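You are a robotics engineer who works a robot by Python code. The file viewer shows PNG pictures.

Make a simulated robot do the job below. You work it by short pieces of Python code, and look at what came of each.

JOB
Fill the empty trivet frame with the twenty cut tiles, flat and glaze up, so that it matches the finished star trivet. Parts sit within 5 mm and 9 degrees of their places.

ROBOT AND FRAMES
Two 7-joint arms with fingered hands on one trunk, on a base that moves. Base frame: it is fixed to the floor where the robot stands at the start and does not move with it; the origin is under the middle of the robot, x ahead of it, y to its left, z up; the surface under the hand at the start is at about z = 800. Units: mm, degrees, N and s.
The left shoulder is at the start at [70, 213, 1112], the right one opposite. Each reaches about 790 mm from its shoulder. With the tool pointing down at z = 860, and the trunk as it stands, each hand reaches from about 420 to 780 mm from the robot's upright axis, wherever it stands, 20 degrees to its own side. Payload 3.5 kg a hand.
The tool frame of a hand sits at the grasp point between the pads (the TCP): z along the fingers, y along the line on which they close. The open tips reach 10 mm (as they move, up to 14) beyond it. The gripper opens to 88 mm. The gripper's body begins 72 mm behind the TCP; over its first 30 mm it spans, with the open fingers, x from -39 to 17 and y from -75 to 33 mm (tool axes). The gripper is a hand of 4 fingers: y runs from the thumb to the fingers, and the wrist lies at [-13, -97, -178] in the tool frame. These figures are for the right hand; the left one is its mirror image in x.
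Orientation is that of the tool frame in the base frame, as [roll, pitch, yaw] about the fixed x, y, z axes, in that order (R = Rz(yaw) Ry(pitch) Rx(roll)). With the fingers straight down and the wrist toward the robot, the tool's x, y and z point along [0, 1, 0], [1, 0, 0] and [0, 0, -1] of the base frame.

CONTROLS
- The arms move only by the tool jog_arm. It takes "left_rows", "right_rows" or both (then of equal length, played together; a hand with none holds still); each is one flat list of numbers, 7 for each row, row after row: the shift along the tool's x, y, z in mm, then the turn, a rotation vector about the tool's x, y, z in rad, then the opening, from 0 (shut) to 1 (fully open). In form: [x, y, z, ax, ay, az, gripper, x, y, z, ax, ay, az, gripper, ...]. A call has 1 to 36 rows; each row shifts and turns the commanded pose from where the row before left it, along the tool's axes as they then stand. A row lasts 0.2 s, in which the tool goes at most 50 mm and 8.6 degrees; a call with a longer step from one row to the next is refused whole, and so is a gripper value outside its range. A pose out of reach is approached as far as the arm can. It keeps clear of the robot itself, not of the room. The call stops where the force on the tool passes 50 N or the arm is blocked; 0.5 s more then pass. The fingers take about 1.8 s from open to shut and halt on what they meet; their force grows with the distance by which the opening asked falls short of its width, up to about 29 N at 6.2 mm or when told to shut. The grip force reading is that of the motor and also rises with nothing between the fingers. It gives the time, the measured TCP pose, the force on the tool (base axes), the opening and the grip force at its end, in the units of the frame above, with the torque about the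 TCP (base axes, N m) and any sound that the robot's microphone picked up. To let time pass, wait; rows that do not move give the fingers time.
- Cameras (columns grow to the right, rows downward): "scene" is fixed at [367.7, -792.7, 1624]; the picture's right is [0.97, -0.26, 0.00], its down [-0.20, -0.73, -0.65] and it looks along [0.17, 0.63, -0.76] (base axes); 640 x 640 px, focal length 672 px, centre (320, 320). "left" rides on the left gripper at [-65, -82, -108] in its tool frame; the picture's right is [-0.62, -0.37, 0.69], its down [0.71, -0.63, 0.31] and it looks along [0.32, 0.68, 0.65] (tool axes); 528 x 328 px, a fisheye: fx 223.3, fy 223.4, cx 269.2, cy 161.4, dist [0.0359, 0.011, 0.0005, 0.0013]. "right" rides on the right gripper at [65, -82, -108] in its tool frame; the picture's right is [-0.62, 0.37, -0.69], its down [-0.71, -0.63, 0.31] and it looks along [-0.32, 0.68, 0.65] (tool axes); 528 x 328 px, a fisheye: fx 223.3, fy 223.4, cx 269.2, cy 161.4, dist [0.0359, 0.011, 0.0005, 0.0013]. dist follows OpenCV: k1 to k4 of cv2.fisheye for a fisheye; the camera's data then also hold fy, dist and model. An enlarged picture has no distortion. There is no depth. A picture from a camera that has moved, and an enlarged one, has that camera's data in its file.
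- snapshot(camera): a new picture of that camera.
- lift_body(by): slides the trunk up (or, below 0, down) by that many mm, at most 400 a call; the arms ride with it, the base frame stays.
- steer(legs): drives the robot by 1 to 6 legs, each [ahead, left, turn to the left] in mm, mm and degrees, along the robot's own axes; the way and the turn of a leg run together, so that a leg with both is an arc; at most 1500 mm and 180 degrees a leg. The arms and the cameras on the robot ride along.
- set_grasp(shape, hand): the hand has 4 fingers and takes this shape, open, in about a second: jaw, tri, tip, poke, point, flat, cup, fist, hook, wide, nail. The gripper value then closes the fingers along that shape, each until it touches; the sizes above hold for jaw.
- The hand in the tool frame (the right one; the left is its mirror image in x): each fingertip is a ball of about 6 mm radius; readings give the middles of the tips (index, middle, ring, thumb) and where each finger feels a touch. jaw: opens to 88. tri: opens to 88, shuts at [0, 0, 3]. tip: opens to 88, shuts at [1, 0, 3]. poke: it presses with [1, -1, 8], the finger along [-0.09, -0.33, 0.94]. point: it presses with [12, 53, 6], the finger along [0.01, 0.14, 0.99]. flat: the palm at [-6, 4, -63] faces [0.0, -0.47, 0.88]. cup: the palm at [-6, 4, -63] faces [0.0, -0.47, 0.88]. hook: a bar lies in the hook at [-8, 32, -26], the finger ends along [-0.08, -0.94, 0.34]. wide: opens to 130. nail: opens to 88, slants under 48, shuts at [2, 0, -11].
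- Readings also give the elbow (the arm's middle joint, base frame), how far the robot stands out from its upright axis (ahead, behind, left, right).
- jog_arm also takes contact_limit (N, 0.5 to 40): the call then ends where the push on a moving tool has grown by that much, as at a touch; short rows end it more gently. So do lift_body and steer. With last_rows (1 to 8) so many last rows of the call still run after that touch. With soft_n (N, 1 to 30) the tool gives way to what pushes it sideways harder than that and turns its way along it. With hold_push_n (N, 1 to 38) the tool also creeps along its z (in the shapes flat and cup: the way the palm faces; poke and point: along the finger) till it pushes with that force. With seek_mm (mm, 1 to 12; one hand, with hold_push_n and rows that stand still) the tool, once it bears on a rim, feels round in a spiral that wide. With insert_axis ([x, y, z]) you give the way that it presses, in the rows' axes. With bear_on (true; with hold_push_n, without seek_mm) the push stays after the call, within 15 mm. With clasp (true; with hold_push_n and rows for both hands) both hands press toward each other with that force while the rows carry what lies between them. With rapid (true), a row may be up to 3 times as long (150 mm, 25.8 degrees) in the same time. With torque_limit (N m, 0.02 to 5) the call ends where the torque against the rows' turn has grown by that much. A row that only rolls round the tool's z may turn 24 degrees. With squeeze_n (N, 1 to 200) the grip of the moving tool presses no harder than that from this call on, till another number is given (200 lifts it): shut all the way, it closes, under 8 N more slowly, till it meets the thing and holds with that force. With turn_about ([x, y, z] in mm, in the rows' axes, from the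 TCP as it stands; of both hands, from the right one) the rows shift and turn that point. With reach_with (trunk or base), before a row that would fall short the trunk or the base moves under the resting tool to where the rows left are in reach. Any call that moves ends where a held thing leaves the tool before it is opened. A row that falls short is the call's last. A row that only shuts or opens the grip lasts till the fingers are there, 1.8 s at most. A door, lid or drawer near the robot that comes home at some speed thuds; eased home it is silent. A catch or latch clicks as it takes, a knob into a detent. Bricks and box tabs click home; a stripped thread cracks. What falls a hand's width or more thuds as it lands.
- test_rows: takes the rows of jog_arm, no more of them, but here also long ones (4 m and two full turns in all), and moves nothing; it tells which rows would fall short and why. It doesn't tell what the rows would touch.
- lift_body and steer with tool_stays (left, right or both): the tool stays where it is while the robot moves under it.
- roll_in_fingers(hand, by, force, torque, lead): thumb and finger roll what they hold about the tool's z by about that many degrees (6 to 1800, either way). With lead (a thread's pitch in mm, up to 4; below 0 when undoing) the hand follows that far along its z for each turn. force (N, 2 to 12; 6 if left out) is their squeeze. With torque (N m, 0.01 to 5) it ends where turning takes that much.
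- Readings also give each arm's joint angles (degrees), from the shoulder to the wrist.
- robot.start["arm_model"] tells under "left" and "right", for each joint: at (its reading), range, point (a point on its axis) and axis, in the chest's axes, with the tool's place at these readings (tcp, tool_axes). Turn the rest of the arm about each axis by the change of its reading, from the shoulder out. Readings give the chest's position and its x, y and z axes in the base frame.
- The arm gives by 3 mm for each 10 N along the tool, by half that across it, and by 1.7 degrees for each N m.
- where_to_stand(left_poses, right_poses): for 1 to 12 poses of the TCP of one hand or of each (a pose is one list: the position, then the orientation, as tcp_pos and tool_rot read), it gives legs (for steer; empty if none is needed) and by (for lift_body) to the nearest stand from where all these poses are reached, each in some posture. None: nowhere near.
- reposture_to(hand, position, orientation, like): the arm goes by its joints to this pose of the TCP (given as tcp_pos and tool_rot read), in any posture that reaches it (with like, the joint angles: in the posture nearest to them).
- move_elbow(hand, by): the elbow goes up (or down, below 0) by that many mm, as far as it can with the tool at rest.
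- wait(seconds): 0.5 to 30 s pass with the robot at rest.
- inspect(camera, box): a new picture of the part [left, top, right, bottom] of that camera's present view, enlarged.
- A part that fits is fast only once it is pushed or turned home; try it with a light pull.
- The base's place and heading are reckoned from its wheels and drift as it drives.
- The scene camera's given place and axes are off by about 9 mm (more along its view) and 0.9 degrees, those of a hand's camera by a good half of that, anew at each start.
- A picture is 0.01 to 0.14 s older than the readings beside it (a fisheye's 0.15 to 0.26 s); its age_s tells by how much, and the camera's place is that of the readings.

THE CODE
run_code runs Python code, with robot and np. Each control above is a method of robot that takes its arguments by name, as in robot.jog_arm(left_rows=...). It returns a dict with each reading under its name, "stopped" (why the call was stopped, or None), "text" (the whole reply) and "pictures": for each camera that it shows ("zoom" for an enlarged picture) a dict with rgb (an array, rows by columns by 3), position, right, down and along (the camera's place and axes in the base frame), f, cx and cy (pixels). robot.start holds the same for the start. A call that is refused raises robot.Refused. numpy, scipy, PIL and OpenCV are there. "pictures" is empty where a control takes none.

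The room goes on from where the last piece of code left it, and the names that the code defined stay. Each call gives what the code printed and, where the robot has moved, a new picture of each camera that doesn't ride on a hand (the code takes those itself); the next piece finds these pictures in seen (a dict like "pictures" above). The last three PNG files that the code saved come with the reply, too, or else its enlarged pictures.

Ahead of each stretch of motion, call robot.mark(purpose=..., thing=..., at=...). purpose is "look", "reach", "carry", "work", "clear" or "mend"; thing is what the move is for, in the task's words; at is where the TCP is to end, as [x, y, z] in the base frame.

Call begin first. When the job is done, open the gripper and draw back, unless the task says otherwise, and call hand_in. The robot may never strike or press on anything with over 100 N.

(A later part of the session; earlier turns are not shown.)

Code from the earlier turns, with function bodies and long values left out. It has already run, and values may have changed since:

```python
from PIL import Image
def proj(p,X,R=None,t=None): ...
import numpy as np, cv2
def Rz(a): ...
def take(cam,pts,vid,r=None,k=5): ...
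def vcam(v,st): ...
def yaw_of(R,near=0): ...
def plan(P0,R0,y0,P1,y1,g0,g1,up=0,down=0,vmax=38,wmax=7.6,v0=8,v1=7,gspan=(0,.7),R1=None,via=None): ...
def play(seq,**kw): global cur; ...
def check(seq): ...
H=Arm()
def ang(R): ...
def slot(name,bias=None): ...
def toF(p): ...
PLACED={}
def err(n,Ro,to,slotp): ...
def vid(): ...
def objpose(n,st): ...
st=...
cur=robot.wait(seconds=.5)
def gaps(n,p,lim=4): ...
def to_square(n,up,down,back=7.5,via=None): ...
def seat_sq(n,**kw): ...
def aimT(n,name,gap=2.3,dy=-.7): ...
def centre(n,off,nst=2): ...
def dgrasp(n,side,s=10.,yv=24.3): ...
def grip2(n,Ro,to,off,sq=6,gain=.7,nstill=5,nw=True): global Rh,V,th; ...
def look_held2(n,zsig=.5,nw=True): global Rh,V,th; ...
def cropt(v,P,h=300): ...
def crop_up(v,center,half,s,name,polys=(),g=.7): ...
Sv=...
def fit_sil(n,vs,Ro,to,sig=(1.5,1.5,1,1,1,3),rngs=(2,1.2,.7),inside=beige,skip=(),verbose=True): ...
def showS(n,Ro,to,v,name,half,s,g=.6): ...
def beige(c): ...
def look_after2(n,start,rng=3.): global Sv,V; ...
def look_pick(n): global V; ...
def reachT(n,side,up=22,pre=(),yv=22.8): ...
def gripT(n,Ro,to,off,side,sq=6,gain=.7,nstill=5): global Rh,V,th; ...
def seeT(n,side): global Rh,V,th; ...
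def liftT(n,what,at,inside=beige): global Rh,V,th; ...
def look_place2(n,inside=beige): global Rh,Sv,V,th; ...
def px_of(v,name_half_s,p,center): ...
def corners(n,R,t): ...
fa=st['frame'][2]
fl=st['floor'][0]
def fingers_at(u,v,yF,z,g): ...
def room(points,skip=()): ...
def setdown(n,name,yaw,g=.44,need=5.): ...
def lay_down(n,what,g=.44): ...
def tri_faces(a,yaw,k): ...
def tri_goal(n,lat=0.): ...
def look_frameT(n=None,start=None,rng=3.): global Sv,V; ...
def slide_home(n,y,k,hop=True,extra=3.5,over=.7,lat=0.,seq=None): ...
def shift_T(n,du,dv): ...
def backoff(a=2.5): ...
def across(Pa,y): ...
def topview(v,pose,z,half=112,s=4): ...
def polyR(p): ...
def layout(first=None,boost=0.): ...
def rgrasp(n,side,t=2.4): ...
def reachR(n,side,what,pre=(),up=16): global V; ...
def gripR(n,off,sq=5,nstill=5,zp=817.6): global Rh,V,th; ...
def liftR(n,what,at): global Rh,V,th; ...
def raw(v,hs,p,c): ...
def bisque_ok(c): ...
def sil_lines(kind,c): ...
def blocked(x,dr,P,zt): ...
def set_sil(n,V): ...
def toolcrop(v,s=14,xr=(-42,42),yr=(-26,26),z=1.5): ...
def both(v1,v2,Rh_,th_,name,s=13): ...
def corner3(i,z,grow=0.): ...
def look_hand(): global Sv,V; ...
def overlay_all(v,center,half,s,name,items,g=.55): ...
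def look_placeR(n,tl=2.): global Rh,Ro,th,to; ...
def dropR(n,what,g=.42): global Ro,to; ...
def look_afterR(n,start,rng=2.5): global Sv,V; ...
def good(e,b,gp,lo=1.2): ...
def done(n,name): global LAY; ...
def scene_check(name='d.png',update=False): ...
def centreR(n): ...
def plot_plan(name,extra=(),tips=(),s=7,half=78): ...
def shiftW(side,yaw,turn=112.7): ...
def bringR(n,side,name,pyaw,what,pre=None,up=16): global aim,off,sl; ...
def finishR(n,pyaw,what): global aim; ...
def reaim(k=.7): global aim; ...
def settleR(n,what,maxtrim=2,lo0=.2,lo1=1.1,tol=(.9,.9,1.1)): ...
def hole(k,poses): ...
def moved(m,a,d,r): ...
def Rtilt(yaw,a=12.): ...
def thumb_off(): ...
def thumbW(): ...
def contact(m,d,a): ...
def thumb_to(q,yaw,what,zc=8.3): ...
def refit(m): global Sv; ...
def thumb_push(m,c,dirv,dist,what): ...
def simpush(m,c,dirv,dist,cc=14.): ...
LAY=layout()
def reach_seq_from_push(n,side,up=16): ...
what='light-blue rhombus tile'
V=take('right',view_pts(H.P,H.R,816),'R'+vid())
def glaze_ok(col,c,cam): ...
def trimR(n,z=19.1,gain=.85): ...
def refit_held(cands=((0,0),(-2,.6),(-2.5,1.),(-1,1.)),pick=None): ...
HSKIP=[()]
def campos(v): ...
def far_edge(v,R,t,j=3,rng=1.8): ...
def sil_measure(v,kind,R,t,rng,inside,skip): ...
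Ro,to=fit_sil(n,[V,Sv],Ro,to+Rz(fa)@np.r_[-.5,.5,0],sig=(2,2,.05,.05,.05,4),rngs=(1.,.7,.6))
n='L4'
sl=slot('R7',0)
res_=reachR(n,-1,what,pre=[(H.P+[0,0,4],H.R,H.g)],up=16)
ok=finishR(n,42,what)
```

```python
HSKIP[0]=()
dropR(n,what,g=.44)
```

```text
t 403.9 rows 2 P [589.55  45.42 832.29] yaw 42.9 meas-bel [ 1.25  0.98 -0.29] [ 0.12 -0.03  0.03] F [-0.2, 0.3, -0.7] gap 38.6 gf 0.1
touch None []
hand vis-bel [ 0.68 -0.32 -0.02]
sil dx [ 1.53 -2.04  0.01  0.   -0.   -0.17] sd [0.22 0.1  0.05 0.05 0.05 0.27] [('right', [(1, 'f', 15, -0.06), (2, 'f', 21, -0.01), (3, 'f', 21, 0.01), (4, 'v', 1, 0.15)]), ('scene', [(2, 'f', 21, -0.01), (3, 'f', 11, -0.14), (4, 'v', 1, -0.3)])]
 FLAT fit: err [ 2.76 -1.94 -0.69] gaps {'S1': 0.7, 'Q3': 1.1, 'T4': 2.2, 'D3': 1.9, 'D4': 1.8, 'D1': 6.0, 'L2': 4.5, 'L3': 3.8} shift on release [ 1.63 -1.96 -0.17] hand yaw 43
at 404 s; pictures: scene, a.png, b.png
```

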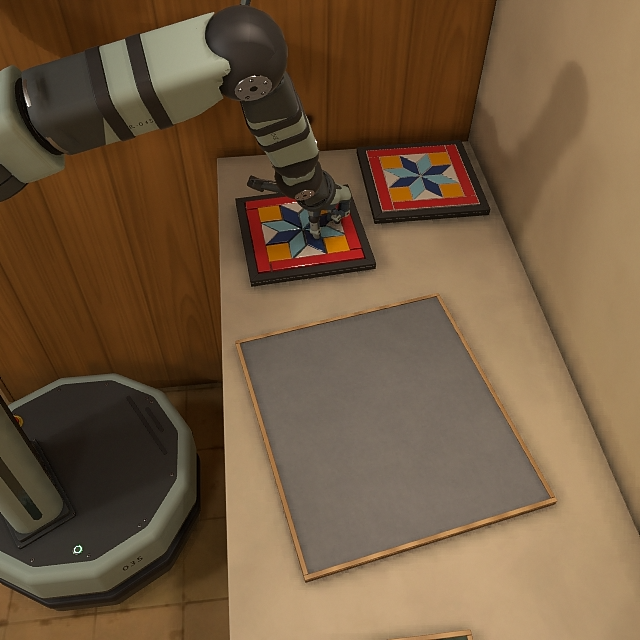

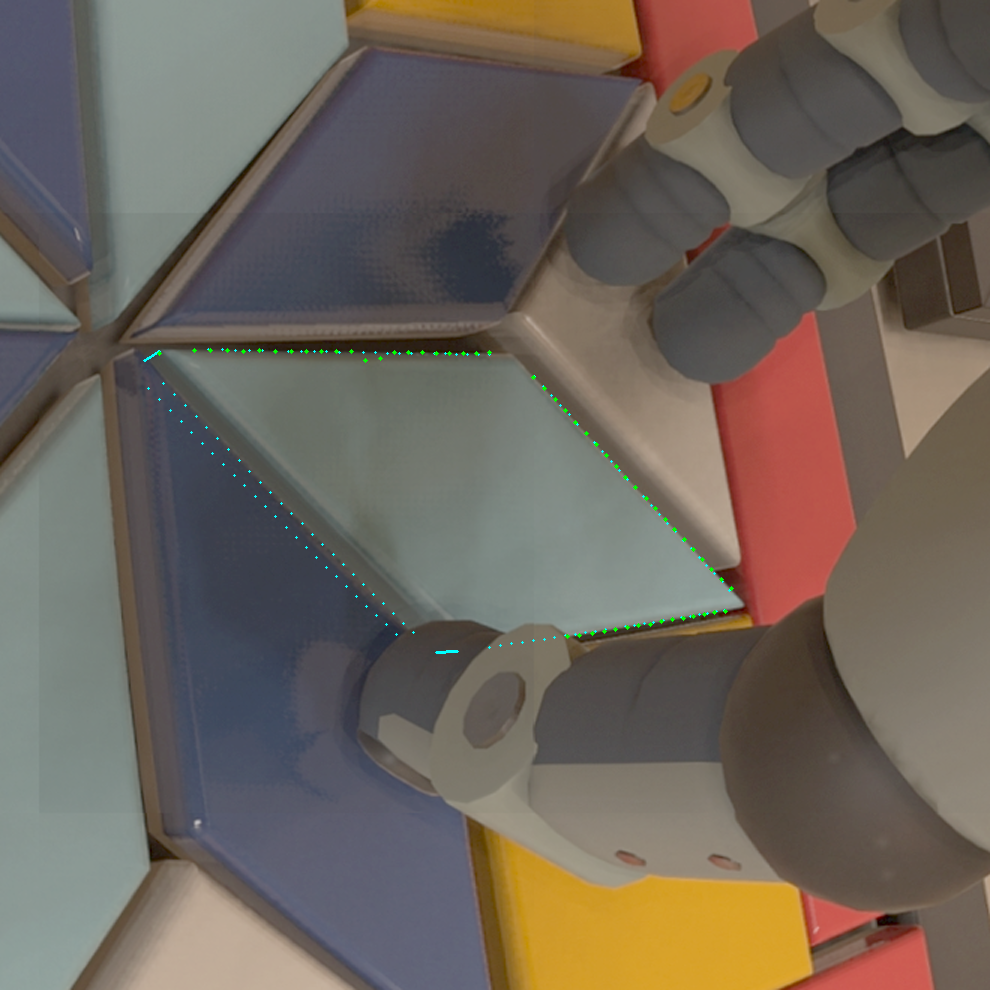

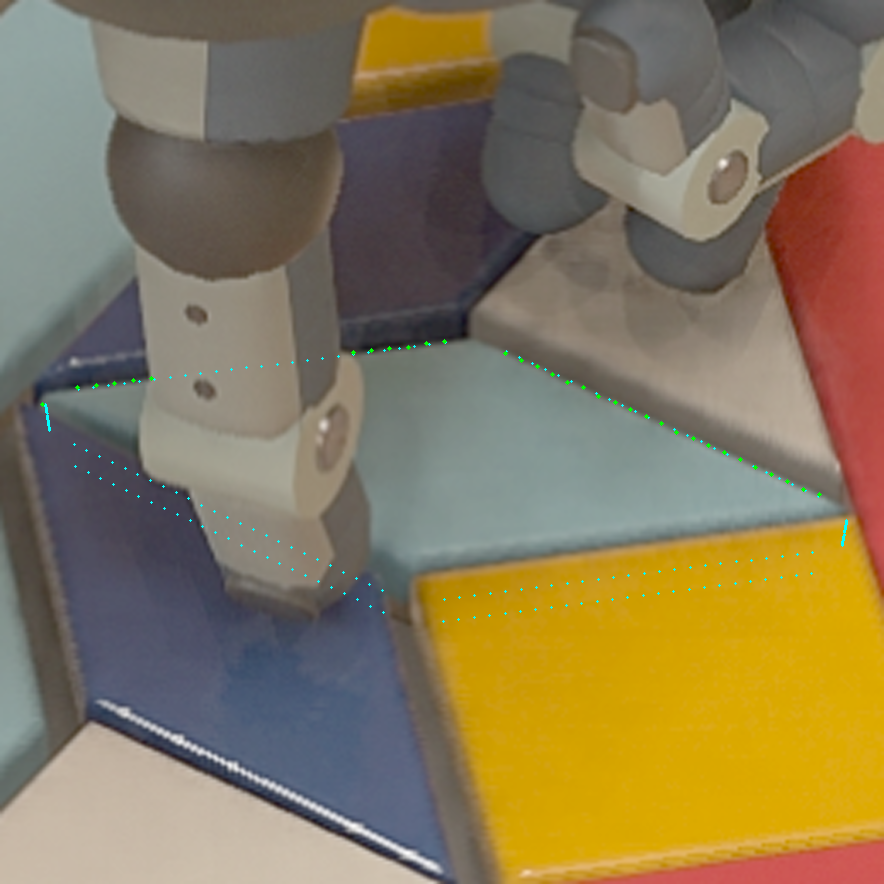

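```python
done(n,'R7')
print({k:cur[k] for k in cur if k.startswith('left') and ('tcp' in k or 'elbow' in k or 'rot' in k or 'opening' in k or 'gap' in k)})
print([k for k in cur if k.startswith('left')])
for P1,y1 in (([420,-130,930],20),([400,-110,930],25),([430,-170,930],10)):
    P1=np.array(P1,float)
    seq=[(H.P+[0,0,5],H.R,H.g),(H.P+[0,0,16],H.R,H.g)]
    seq+=plan(seq[-1][0],H.R,H.y,P1,y1,H.g,1.,up=20,down=0,v0=14,v1=8,gspan=(.05,.9))
    print(P1,len(seq),check(seq))
for P,R_,g in seq: print(P.round(0),'%.0f %.2f'%(yaw_of(R_),g))
```

```text
('L4', -1, array([-2.54, -0.27, -0.17]))
{'left_tcp_pos': [545.8, 204.9, 1163.6], 'left_tool_rot': [-179.8, 0.0, 112.4], 'left_finger_gap': 87.5, 'left_elbow': [196.8, 264.7, 1415.8]}
['left_tcp_pos', 'left_tool_rot', 'left_ft_force', 'left_mean force', 'left_wrist_torque', 'left_finger_gap', 'left_gripper_force', 'left_shape', 'left_fingertips', 'left_joint angles', 'left_elbow']
[ 420. -130.  930.] 13 right hand would fall short: row 10, 11, 12, 13 (row 10: joint 4 at its end (1 is at the shoulder); short by 7.0 mm and 1.0 degrees; no clear posture reaches the last pose from here; it does with the base 0.0 mm ahead and 100.0 to the left; it does with the tool turned by [-5.0, 14.0, 0.0] degrees about the base axes; with reach_with the robot looks for a place from which the rows are in reach)
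[ 400. -110.  930.] 13 right hand would fall short: row 10, 11, 12, 13 (row 10: joint 4 at its end (1 is at the shoulder); short by 21.0 mm and 1.0 degrees; the last pose is in reach with the trunk moved by -400.0 mm; with reach_with the robot looks for a place from which the rows are in reach)
[ 430. -170.  930.] 13 right hand would fall short: row 11, 12, 13 (row 11: joint 4 at its end (1 is at the shoulder); short by 20.0 mm and 2.0 degrees; the last pose is in reach with the trunk moved by 50.0 mm; with reach_with the robot looks for a place from which the rows are in reach)
[590.  45. 837.] 43 0.44
[590.  45. 848.] 43 0.44
[584.  37. 862.] 42 0.47
[569.  17. 873.] 39 0.53
[549. -11. 884.] 34 0.59
[527. -40. 894.] 30 0.65
[505. -69. 902.] 25 0.71
[486. -95. 910.] 22 0.77
[ 470. -117.  916.] 18 0.83
[ 456. -135.  921.] 15 0.89
[ 445. -150.  925.] 13 0.95
[ 436. -162.  928.] 11 1.00
[ 430. -170.  930.] 10 1.00
at 404 s; pictures: scene
```

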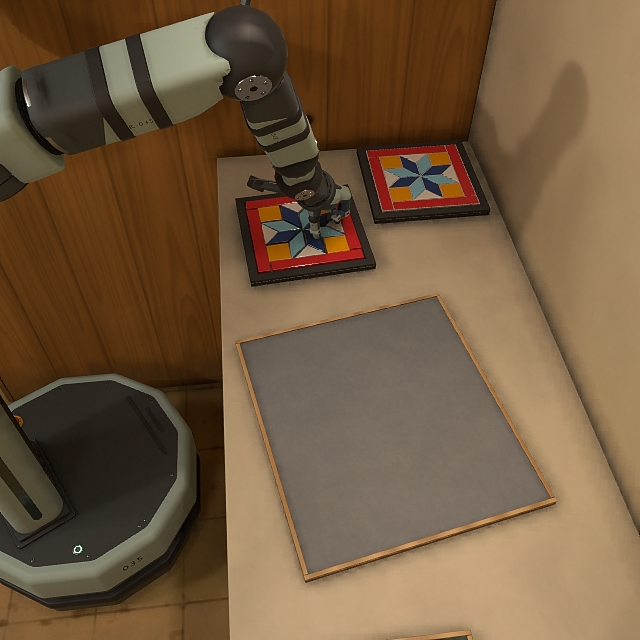

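```python
for P1,y1 in (([450,-220,915],-15),([460,-240,910],-18),([470,-300,910],-18)):
    P1=np.array(P1,float)
    seq=[(H.P+[0,0,5],H.R,H.g),(H.P+[0,0,16],H.R,H.g)]
    seq+=plan(seq[-1][0],H.R,H.y,P1,y1,H.g,1.,up=20,down=0,v0=14,v1=8,gspan=(.05,.9))
    c=check(seq); print(P1,len(seq),c)
    if 'every row' in c: break
if 'every row' in c:
    robot.mark(purpose='clear',thing='star trivet',at=[float(a) for a in P1])
    r=play(seq); print(r['stopped'],r.get('right_touch'))
    Sfin=scene_check('d.png')
```

```text
[ 450. -220.  915.] 14 every row is in reach
t 407.3 rows 14 P [ 450. -220.  915.] yaw -15.0 meas-bel [ 1.8 -3.7 -2.4] [0.22 0.05 0.4 ] F [-0.1, 0.3, 0.4] gap 87.7 gf 0.0
None None
frame shift [-0.04 -0.1   0.01] [0.07 0.13 0.07]
Q1 Q0 change [ 0.05  0.18 -0.01] err [ 1.29  2.42 -0.21]
Q2 Q1 change [0.01 0.25 0.46] err [-2.32  2.29  0.25]
Q3 Q3 change [ 0.    0.04 -0.09] err [ 2.13 -2.2  -0.05]
Q4 Q2 change [ 0.18  0.09 -0.1 ] err [-2.12 -2.06 -0.01]
T2 T1 change [0.23 0.03 0.16] err [-0.1   2.21  0.01]
T1 T3 change [-0.18  0.18 -0.19] err [ 0.76 -2.06 -0.05]
T4 T0 change [0.66 0.64 0.01] err [2.2  1.45 0.26]
T3 T2 change [ 0.16  0.16 -0.11] err [-2.17 -0.24 -0.12]
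D3 R6 change [-0.03  0.46  0.09] err [ 0.61 -0.97 -1.39]
D4 R0 change [0.67 0.69 0.04] err [2.57 0.68 1.68]
D1 R2 change [ 0.23  0.5  -0.05] err [-0.54  2.91  0.02]
D2 R4 change [0.87 0.61 0.  ] err [-1.23  1.5  -0.73]
L1 R5 change [-0.09  0.34  0.31] err [-2.23 -2.38 -1.71]
L2 R1 change [ 0.04 -0.    0.09] err [ 0.26 -1.26 -0.59]
L3 R3 change [ 0.14  0.1  -0.12] err [-1.43  0.06 -0.81]
L4 R7 change [-0.2   0.22  0.14] err [ 2.56 -1.72 -0.56]
at 407 s; pictures: scene, d.png
```

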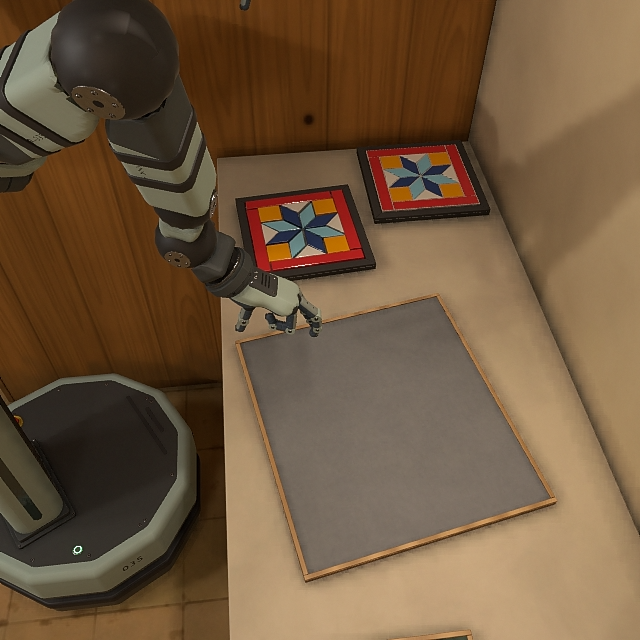

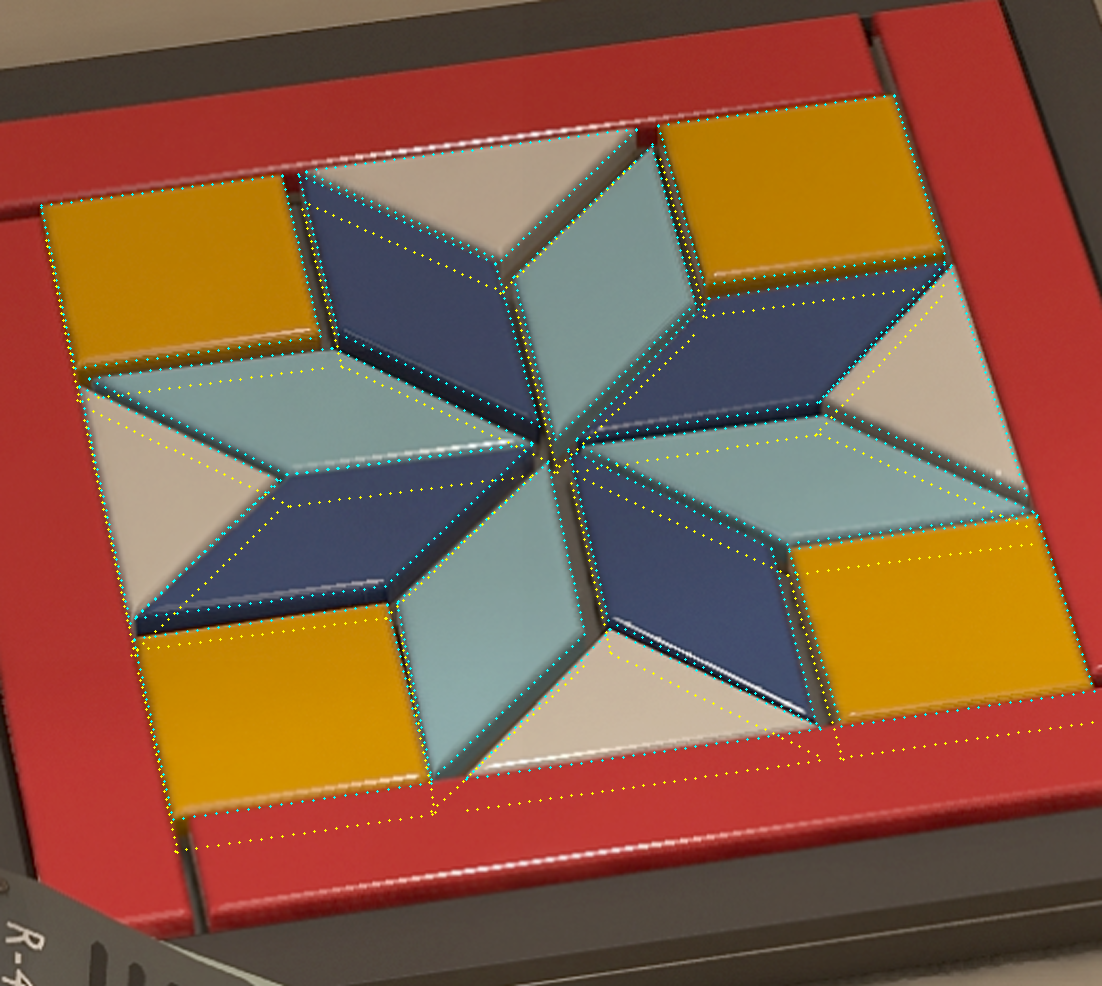

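```python
print(st['frame'],st['model'])
mp=np.array(st['model'][:3],float); 
def box_pts(p,h=112,z=fl+8): return np.array([[a,b,0] for a in(-h,0,h) for b in(-h,0,h)])@Rz(p[2]).T+np.r_[p[:2],z]
fp=np.array(st['frame'][:3],float)
A=take('scene',box_pts(fp),'S'+vid()); B=take('scene',box_pts(mp),'S'+vid())
ta,tb=topview(A,fp,fl+8,half=112,s=3),topview(B,mp,fl+8,half=112,s=3)
Image.fromarray(np.hstack([ta,tb])).save('a.png')
for m in PLACED:
    e=err(m,*objpose(m,st),slot(PLACED[m],0)); print(m,PLACED[m],'%.1f mm %.1f deg'%(np.hypot(*e[:2]),e[2]))
for cam,nm in (('left','b.png'),('right','c.png')):
    try:
        Lv=take(cam,box_pts(fp),cam[0].upper()+vid()); U=proj(Lv,box_pts(fp),*vcam(Lv,st)); lo=np.maximum(U.min(0)-20,0).astype(int); hi=(U.max(0)+20).astype(int)
        c=Lv['rgb'][lo[1]:hi[1],lo[0]:hi[0]]; k=1000/max(c.shape[:2]); Image.fromarray((255*(c/255.)**.7).astype(np.uint8)).resize((int(c.shape[1]*k),int(c.shape[0]*k)),Image.BICUBIC).save(nm)
    except Exception as ex: print(cam,ex)
```

```text
[552.42  62.23  -2.9 ] [804.55 150.83  -7.51]
S1 S0 1.5 mm 0.0 deg
S3 S3 1.1 mm -0.1 deg
S2 S2 2.0 mm 0.0 deg
S4 S1 1.2 mm -0.0 deg
Q1 Q0 2.6 mm -0.2 deg
Q2 Q1 3.1 mm -0.2 deg
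Q3 Q3 3.1 mm 0.0 deg
Q4 Q2 3.1 mm 0.1 deg
T2 T1 2.2 mm -0.2 deg
T1 T3 2.4 mm 0.1 deg
T4 T0 1.7 mm 0.2 deg
T3 T2 2.4 mm -0.0 deg
D3 R6 1.6 mm -1.5 deg
D4 R0 1.9 mm 1.6 deg
D1 R2 2.5 mm 0.1 deg
D2 R4 2.3 mm -0.7 deg
L1 R5 3.5 mm -2.0 deg
L2 R1 1.3 mm -0.7 deg
L3 R3 1.6 mm -0.7 deg
L4 R7 3.4 mm -0.7 deg
at 407 s; pictures: a.png, b.png, c.png
```

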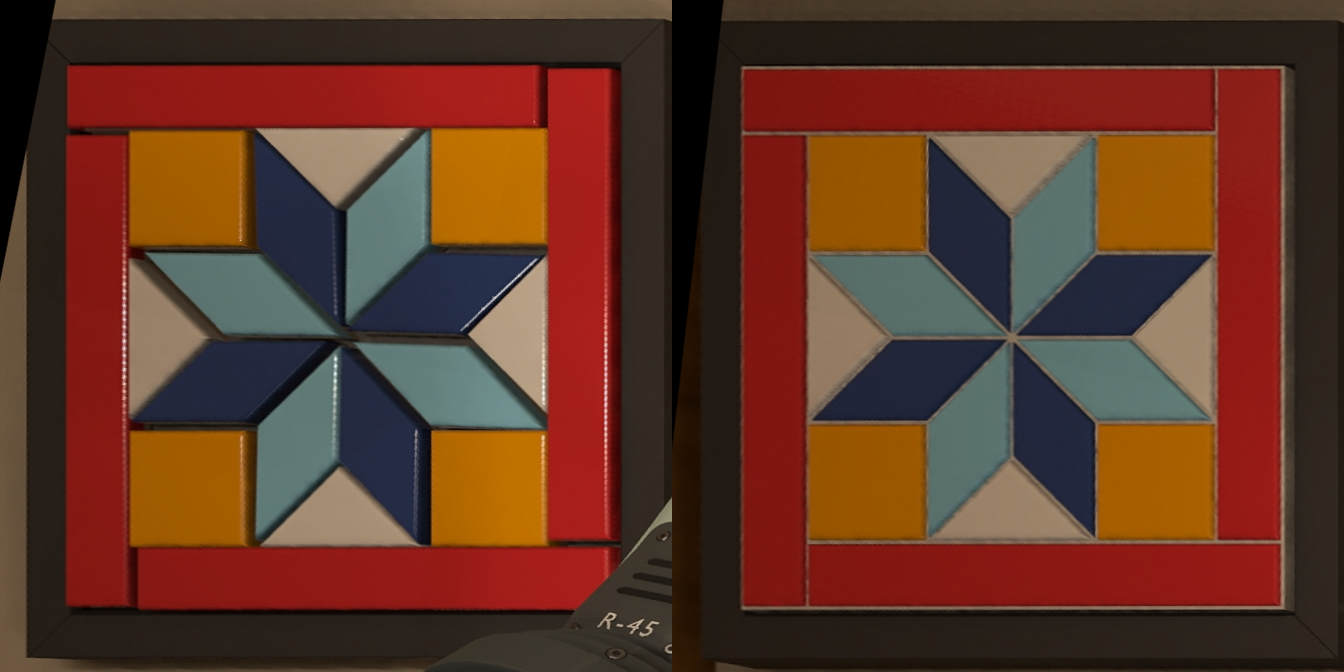

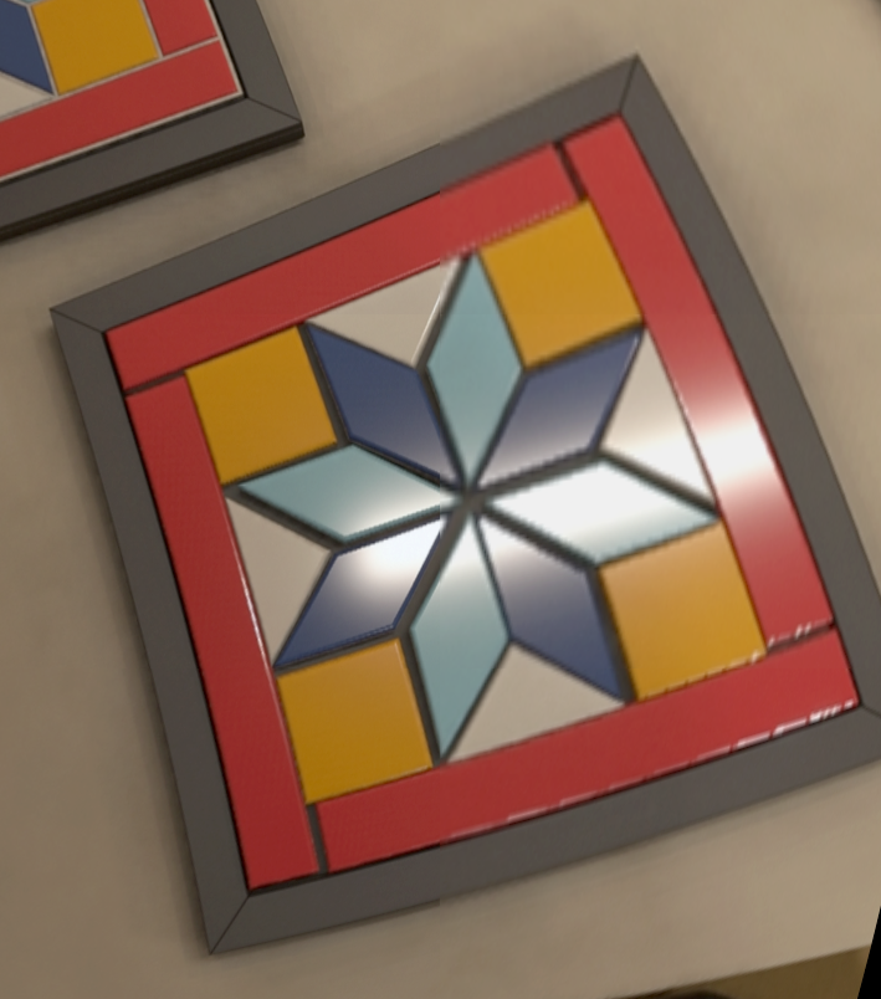

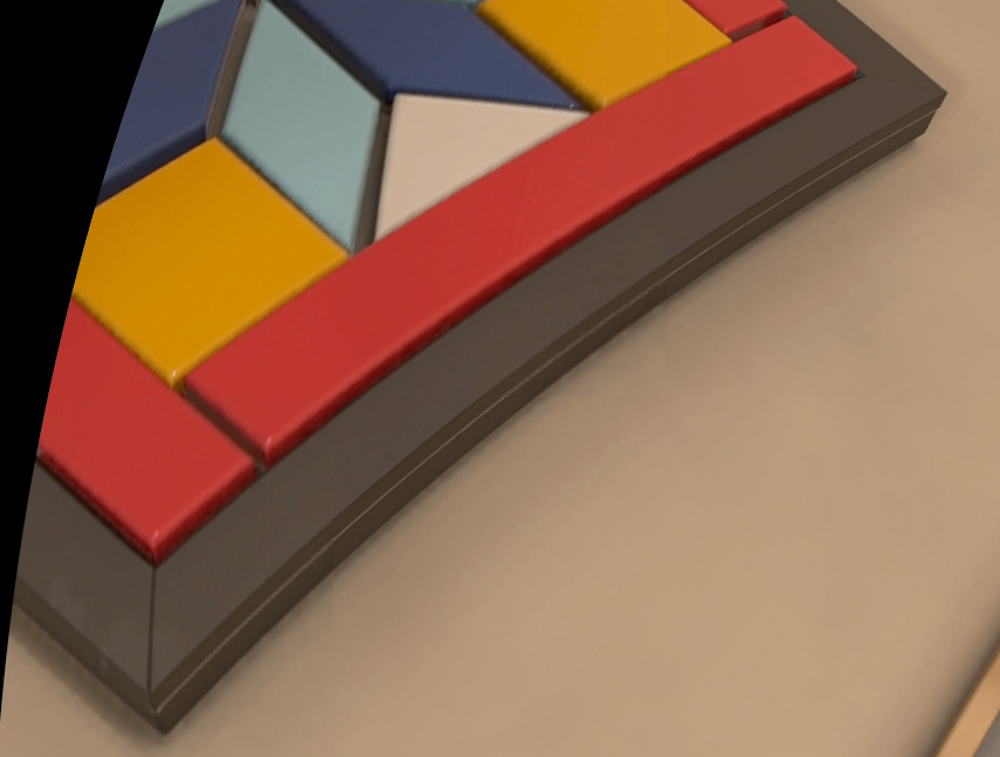

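Request:
hand_in()

```text
Handed in.
```

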